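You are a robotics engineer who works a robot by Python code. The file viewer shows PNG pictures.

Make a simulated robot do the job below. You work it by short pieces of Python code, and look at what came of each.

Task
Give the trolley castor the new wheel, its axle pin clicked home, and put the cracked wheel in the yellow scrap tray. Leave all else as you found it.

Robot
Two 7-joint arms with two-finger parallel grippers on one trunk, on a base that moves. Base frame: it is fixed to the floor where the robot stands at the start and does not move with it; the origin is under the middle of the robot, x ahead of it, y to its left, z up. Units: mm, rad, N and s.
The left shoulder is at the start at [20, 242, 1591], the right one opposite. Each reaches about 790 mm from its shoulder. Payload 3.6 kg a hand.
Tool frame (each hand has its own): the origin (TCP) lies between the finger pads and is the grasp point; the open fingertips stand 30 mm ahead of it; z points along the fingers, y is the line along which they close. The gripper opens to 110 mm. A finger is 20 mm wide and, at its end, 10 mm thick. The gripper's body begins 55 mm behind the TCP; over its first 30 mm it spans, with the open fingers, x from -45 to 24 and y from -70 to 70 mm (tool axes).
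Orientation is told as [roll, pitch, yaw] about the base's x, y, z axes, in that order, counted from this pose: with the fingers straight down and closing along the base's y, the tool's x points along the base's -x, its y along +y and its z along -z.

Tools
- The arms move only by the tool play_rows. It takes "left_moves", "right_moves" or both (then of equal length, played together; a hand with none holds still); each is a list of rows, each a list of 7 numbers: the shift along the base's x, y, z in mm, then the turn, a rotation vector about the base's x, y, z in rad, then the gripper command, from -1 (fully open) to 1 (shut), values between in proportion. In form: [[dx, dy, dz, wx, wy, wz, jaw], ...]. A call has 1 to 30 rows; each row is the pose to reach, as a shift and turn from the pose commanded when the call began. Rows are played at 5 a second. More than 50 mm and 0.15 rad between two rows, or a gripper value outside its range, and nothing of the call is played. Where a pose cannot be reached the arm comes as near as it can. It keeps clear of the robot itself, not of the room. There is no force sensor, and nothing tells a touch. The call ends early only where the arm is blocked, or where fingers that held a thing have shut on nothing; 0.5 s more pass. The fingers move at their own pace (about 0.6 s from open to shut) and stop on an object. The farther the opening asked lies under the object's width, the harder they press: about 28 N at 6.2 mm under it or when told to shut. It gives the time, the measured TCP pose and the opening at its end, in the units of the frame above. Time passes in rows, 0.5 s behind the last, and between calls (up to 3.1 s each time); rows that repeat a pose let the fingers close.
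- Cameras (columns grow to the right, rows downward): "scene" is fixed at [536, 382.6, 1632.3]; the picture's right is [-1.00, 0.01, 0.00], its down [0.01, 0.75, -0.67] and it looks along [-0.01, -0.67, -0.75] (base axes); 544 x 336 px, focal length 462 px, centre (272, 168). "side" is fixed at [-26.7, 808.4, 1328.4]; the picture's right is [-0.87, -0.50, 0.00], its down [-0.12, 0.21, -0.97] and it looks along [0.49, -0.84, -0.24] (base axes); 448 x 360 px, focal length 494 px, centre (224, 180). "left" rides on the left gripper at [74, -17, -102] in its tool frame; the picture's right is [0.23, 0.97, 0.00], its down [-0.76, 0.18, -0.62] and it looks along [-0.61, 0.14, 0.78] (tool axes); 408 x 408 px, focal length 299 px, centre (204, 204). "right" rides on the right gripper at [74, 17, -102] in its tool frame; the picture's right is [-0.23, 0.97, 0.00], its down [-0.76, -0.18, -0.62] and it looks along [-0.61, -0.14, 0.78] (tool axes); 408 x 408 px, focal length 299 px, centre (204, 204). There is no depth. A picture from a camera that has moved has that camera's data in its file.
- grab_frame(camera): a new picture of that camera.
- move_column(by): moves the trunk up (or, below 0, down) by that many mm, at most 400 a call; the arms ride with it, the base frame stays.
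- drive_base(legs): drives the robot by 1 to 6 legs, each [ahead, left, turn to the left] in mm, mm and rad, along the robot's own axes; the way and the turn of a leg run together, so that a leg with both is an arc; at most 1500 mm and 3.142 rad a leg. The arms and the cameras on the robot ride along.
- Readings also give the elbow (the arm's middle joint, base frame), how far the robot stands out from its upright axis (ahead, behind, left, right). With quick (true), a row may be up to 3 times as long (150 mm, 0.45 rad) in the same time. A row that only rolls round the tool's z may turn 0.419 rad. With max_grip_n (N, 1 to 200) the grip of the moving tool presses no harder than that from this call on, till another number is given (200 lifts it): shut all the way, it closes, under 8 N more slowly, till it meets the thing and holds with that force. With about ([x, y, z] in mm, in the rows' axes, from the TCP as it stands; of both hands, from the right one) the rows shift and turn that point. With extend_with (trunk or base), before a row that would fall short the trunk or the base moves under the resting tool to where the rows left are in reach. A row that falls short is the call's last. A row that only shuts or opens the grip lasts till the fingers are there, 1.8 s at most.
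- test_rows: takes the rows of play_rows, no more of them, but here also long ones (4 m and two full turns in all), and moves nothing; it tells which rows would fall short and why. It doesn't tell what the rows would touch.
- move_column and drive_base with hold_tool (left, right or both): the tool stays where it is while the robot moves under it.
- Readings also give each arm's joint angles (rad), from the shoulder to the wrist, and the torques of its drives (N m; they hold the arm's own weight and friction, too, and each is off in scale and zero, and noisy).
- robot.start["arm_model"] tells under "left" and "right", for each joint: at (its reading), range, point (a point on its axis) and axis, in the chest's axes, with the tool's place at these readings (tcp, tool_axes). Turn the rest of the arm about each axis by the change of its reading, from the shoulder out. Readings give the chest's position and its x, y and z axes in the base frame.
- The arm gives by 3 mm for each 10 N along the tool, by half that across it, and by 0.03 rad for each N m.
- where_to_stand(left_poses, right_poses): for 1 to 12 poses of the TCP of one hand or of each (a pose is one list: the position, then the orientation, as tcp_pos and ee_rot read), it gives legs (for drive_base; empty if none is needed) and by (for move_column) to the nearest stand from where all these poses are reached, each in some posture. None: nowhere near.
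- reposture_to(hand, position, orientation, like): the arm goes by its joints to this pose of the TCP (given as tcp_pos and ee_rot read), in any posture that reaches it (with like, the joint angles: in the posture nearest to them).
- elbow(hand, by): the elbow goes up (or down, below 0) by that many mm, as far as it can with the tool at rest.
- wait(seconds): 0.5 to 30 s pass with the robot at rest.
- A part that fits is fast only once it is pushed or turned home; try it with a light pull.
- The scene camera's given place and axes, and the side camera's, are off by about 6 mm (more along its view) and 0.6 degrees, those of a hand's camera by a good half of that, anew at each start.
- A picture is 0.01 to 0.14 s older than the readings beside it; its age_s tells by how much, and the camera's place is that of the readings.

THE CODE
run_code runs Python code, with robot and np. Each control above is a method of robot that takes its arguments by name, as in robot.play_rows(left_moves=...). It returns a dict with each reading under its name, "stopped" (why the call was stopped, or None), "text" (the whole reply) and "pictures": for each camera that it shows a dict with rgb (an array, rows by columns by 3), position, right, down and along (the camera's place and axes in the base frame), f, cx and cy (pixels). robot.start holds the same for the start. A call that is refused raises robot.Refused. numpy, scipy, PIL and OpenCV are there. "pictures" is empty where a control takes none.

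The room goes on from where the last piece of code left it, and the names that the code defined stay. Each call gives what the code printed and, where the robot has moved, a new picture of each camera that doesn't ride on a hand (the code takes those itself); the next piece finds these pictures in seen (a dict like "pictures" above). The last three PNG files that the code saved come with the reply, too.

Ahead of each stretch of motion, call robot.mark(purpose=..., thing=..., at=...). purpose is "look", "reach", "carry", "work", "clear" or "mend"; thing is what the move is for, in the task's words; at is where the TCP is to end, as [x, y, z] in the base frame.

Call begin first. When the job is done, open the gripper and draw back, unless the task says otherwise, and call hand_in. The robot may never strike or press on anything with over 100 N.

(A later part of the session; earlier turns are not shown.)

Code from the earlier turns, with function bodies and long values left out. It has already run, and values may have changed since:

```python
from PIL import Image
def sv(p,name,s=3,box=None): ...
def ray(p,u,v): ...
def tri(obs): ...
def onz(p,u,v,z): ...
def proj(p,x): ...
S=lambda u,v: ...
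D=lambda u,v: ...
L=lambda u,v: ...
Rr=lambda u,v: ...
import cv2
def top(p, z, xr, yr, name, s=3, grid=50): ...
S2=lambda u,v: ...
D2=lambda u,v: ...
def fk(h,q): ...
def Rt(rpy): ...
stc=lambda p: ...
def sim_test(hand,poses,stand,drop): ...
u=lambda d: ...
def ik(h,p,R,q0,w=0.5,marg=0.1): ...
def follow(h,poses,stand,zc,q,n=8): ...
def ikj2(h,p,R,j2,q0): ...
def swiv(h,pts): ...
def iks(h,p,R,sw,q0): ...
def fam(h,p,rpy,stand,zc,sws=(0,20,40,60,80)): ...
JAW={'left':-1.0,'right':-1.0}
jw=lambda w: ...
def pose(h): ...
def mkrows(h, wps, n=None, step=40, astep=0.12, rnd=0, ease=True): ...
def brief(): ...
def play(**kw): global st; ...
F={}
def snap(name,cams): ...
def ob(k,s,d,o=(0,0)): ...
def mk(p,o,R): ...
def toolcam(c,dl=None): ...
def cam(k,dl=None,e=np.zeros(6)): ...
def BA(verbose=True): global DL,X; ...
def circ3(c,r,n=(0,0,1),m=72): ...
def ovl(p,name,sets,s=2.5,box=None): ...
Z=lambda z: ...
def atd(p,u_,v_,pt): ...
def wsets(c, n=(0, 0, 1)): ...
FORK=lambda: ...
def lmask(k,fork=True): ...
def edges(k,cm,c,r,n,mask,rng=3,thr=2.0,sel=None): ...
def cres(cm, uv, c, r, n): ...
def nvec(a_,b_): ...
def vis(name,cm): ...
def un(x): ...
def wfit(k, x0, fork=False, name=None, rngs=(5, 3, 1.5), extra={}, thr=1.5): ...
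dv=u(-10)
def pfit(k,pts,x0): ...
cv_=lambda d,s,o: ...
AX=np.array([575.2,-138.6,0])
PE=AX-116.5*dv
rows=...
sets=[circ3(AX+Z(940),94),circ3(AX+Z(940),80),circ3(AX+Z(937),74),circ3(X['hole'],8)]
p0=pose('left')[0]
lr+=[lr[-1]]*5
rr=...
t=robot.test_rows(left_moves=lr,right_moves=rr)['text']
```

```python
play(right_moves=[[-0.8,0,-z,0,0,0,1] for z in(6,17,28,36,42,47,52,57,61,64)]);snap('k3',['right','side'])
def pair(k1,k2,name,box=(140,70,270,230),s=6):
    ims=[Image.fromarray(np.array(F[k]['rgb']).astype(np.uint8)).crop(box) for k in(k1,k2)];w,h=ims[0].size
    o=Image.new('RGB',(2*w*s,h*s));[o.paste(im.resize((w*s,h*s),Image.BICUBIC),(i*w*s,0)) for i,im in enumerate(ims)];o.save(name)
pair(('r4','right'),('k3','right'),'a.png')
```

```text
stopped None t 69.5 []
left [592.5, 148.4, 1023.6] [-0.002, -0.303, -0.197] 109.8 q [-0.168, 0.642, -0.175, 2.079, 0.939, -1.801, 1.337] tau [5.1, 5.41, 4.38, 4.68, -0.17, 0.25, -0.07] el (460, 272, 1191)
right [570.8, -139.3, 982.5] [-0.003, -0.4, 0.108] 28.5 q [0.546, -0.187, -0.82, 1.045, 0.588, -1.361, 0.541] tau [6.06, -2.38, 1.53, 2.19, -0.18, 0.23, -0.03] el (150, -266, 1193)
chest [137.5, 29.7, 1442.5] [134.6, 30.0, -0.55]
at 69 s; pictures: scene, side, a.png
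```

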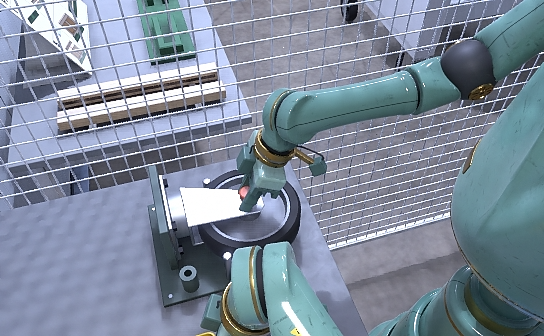

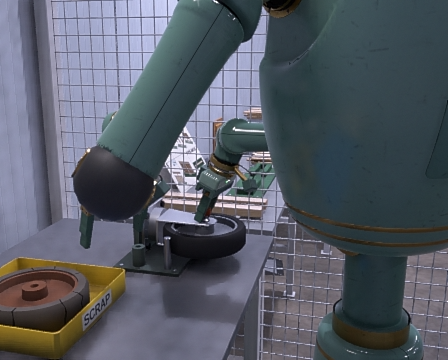

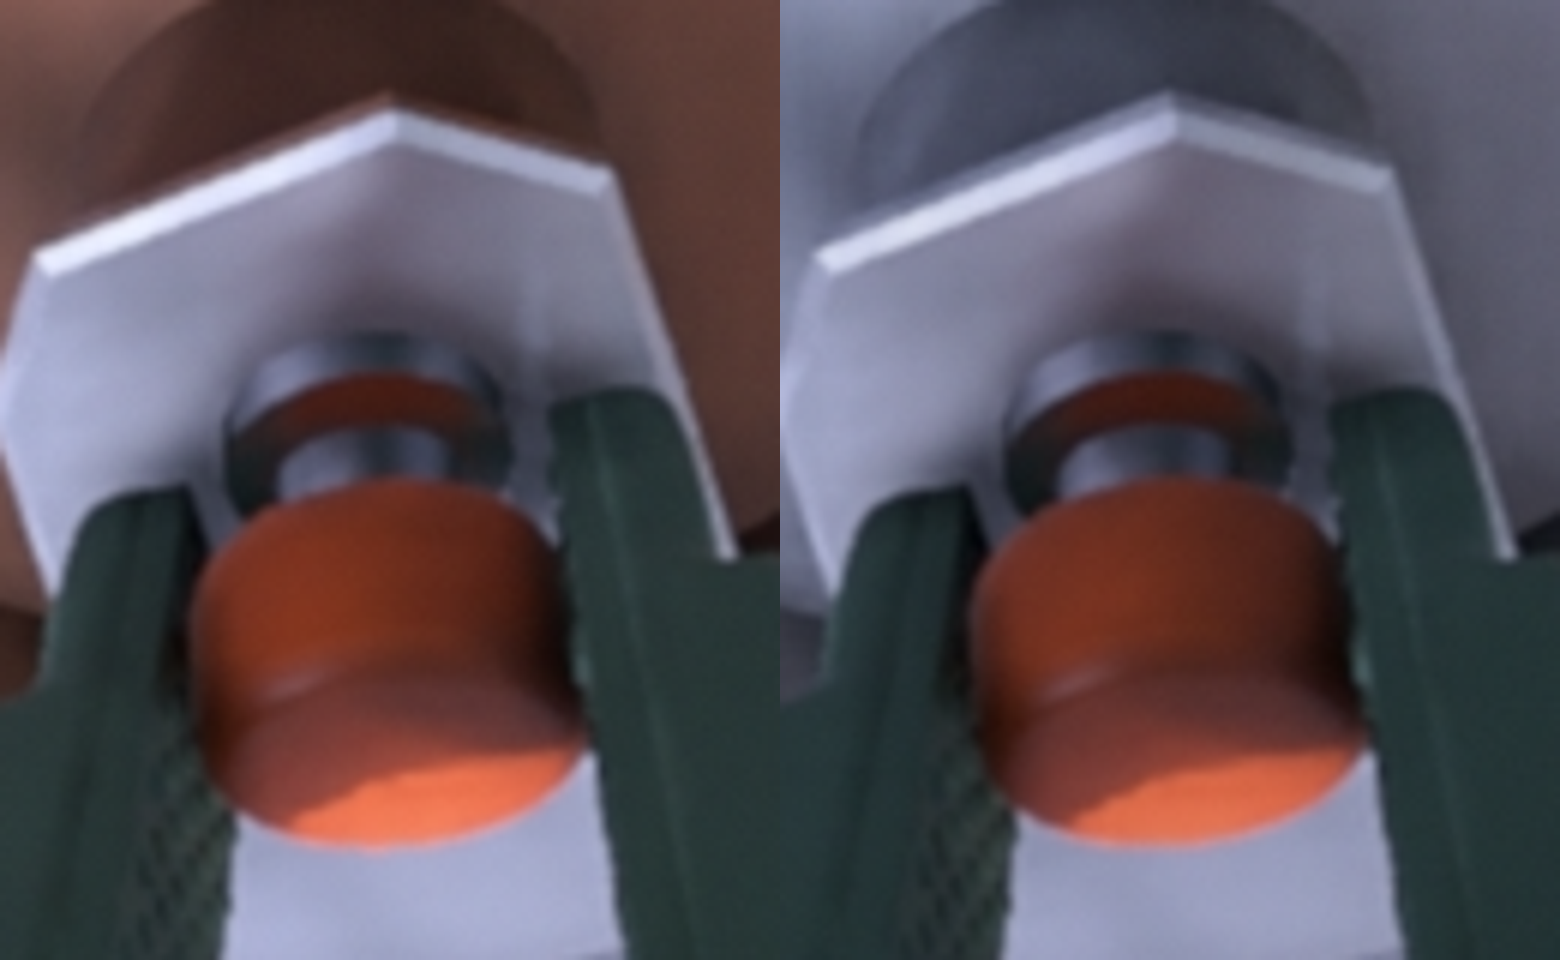

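```python
robot.mark(purpose='work',thing='axle pin',at=[571.5,-139,985.5])
play(right_moves=[[-0.6,0,5,0,0,0,1],[-0.8,0,8.5,0,0,0,1],[-0.8,0,10,0,0,0,1]]);snap('k4',['right'])
pair(('k3','right'),('k4','right'),'a.png')
def shift(k1,k2,box):
    g=[cv2.cvtColor(np.array(F[k]['rgb']).astype(np.uint8),cv2.COLOR_RGB2GRAY).astype(np.float32)[box[1]:box[3],box[0]:box[2]] for k in(k1,k2)]
    W=np.eye(2,3,dtype=np.float32);cc,W=cv2.findTransformECC(g[0],g[1],W,cv2.MOTION_TRANSLATION);return W[:,2].round(2),round(cc,3)
for k0 in('r4','k3'): print(k0,'fork',shift((k0,'right'),('k4','right'),(140,80,250,120)),'pin',shift((k0,'right'),('k4','right'),(176,122,228,215)))
```

```text
stopped None t 70.1 []
left [594.6, 148.1, 1023.7] [-0.002, -0.301, -0.197] 109.8 q [-0.168, 0.642, -0.173, 2.08, 0.941, -1.803, 1.337] tau [5.33, 6.14, 4.49, 5.12, -0.11, 0.12, -0.01] el (460, 272, 1191)
right [570.9, -139.3, 982.5] [-0.003, -0.395, 0.106] 28.5 q [0.543, -0.183, -0.817, 1.058, 0.59, -1.375, 0.545] tau [11.16, -6.09, 3.2, 6.65, -0.49, 0.36, -0.04] el (147, -263, 1193)
chest [140.7, 30.8, 1442.6] [134.8, 30.1, -0.55]
r4 fork (array([ 0.03, -0.75], dtype=float32), 0.96) pin (array([ 0.05, -0.22], dtype=float32), 0.995)
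k3 fork (array([-0.05, -0.01], dtype=float32), 0.999) pin (array([-0.04,  0.02], dtype=float32), 0.999)
at 70 s; pictures: scene, side, a.png
```

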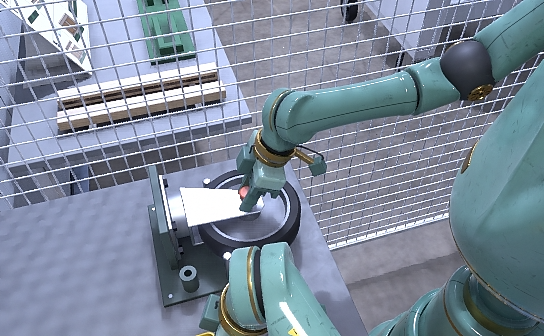

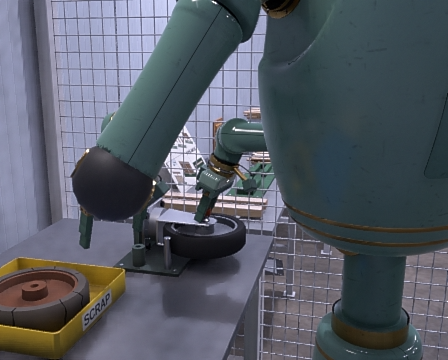

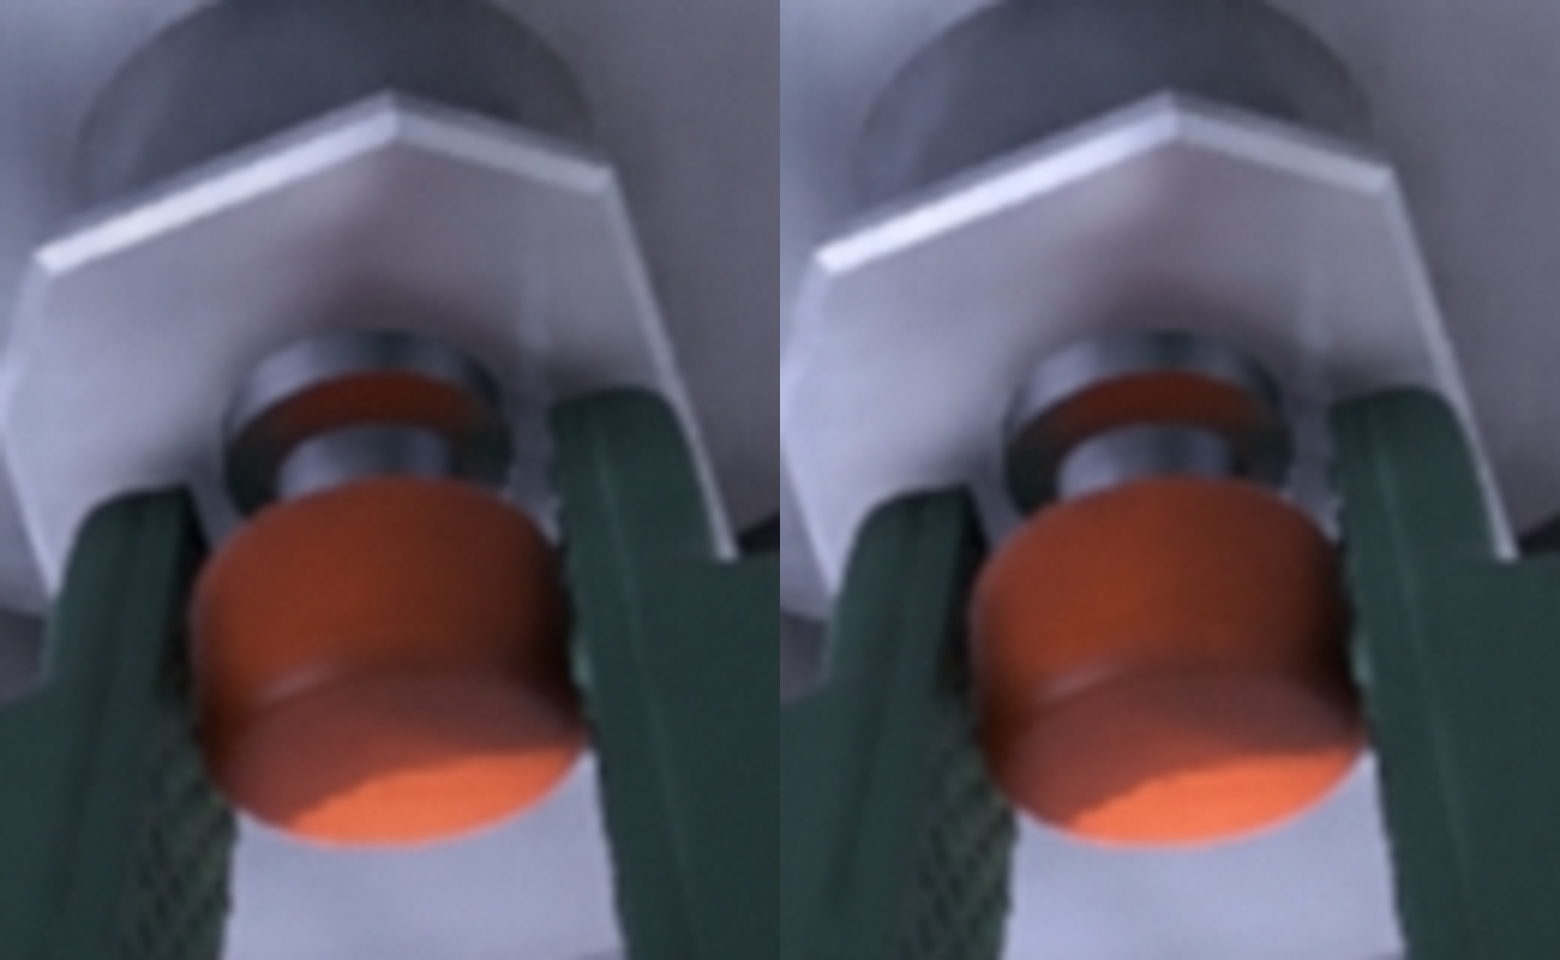

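```python
robot.mark(purpose='clear',thing='axle pin',at=[465,-200,1100])
rows=[[0,0,-3,0,0,0,jw(60)],[-4,0,8,0,0,0,jw(75)],[-15,-2,34,0,0,0,-1],[-35,-12,63,0,0,0,-1],[-64,-32,88,0,0,0,-1],[-92,-52,106,0,0,0,-1],[-106,-61,114,0,0,0,-1]]
t=robot.test_rows(right_moves=rows)['text'];print(t)
if t.startswith('every'):
    play(right_moves=rows);snap('z',['right','left','scene','side'])
    pair(('0','side'),('z','side'),'a.png',(150,185,255,275),7);pair(('0','scene'),('z','scene'),'b.png',(185,155,315,280),6);sv(F['z','left'],'c.png',2)
```

```text
every row is in reach
stopped None t 72.0 []
left [594.5, 147.9, 1023.8] [-0.002, -0.301, -0.197] 109.8 q [-0.168, 0.642, -0.173, 2.082, 0.942, -1.806, 1.339] tau [5.22, 5.33, 4.37, 5.07, -0.17, 0.14, -0.02] el (459, 270, 1188)
right [464.8, -200.4, 1100.1] [-0.003, -0.397, 0.108] 110.0 q [0.3, 0.014, -0.593, 1.897, 0.925, -2.133, 0.754] tau [6.94, -3.18, 1.37, 4.49, 0.02, 0.07, -0.12] el (61, -264, 1148)
chest [141.0, 30.1, 1441.8] [134.7, 30.0, -0.55]
at 72 s; pictures: scene, side, a.png, b.png, c.png
```

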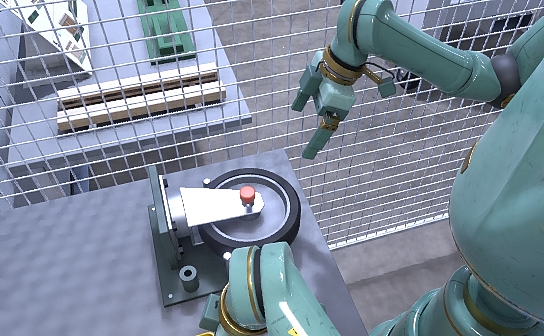

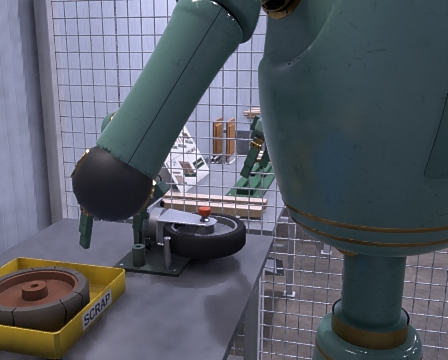

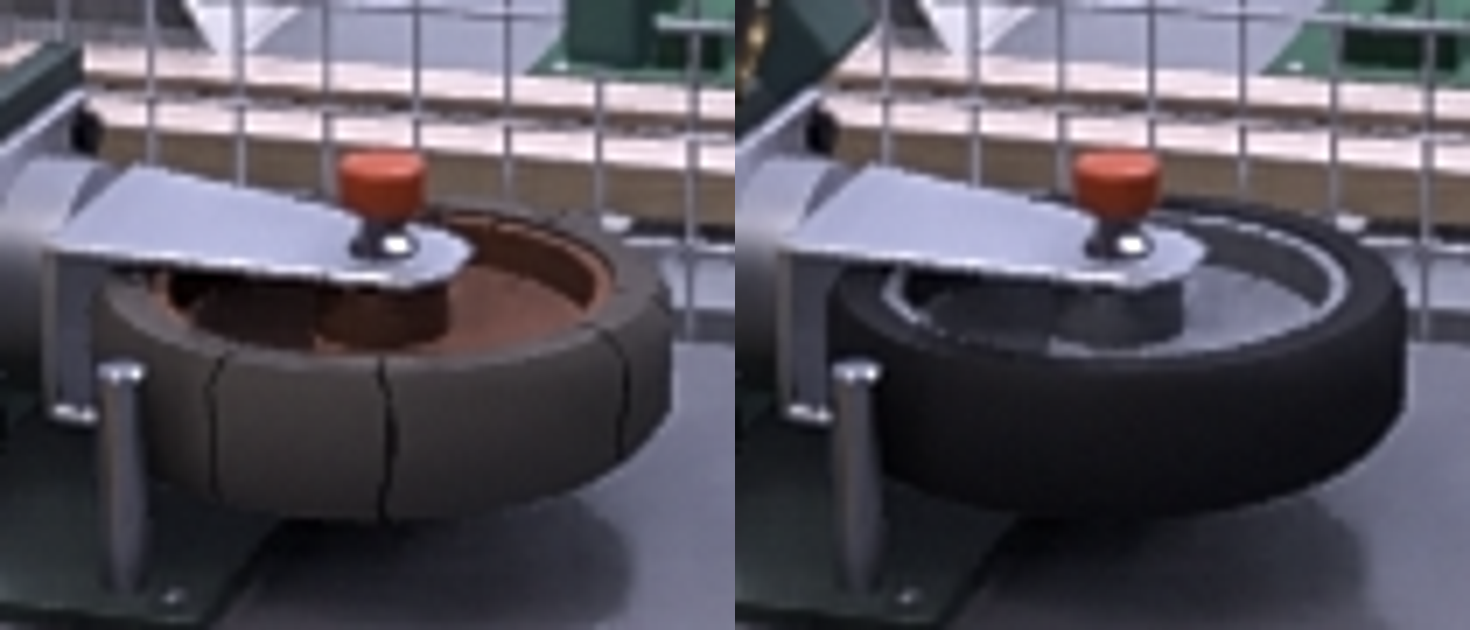

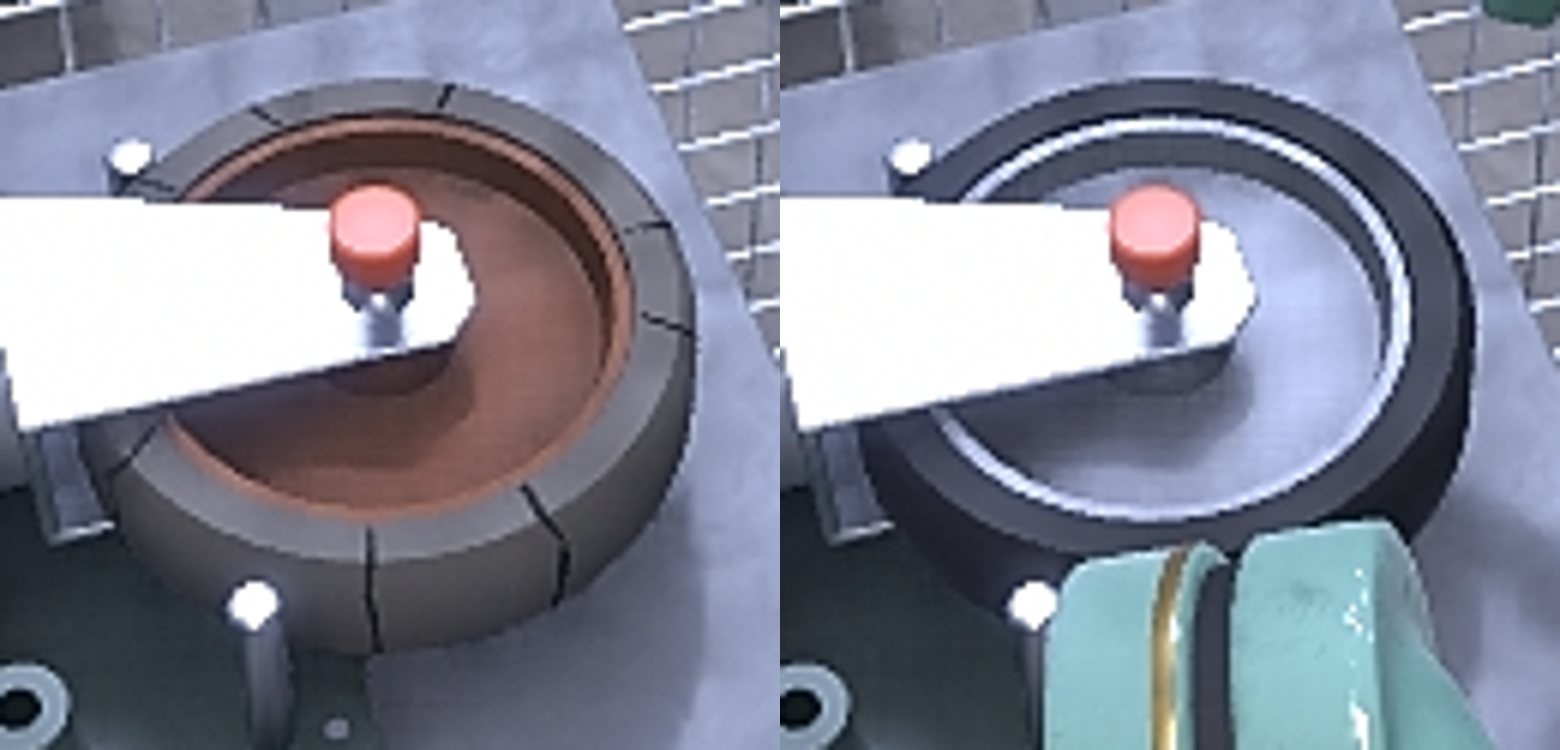

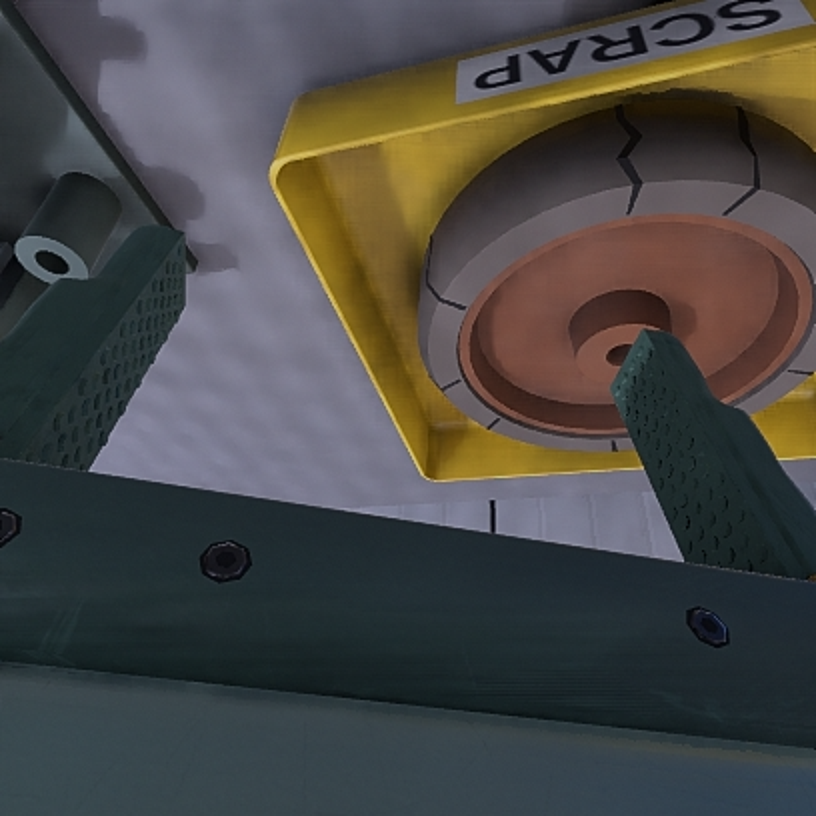

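Request:
hand_in()

```text
Handed in.
```

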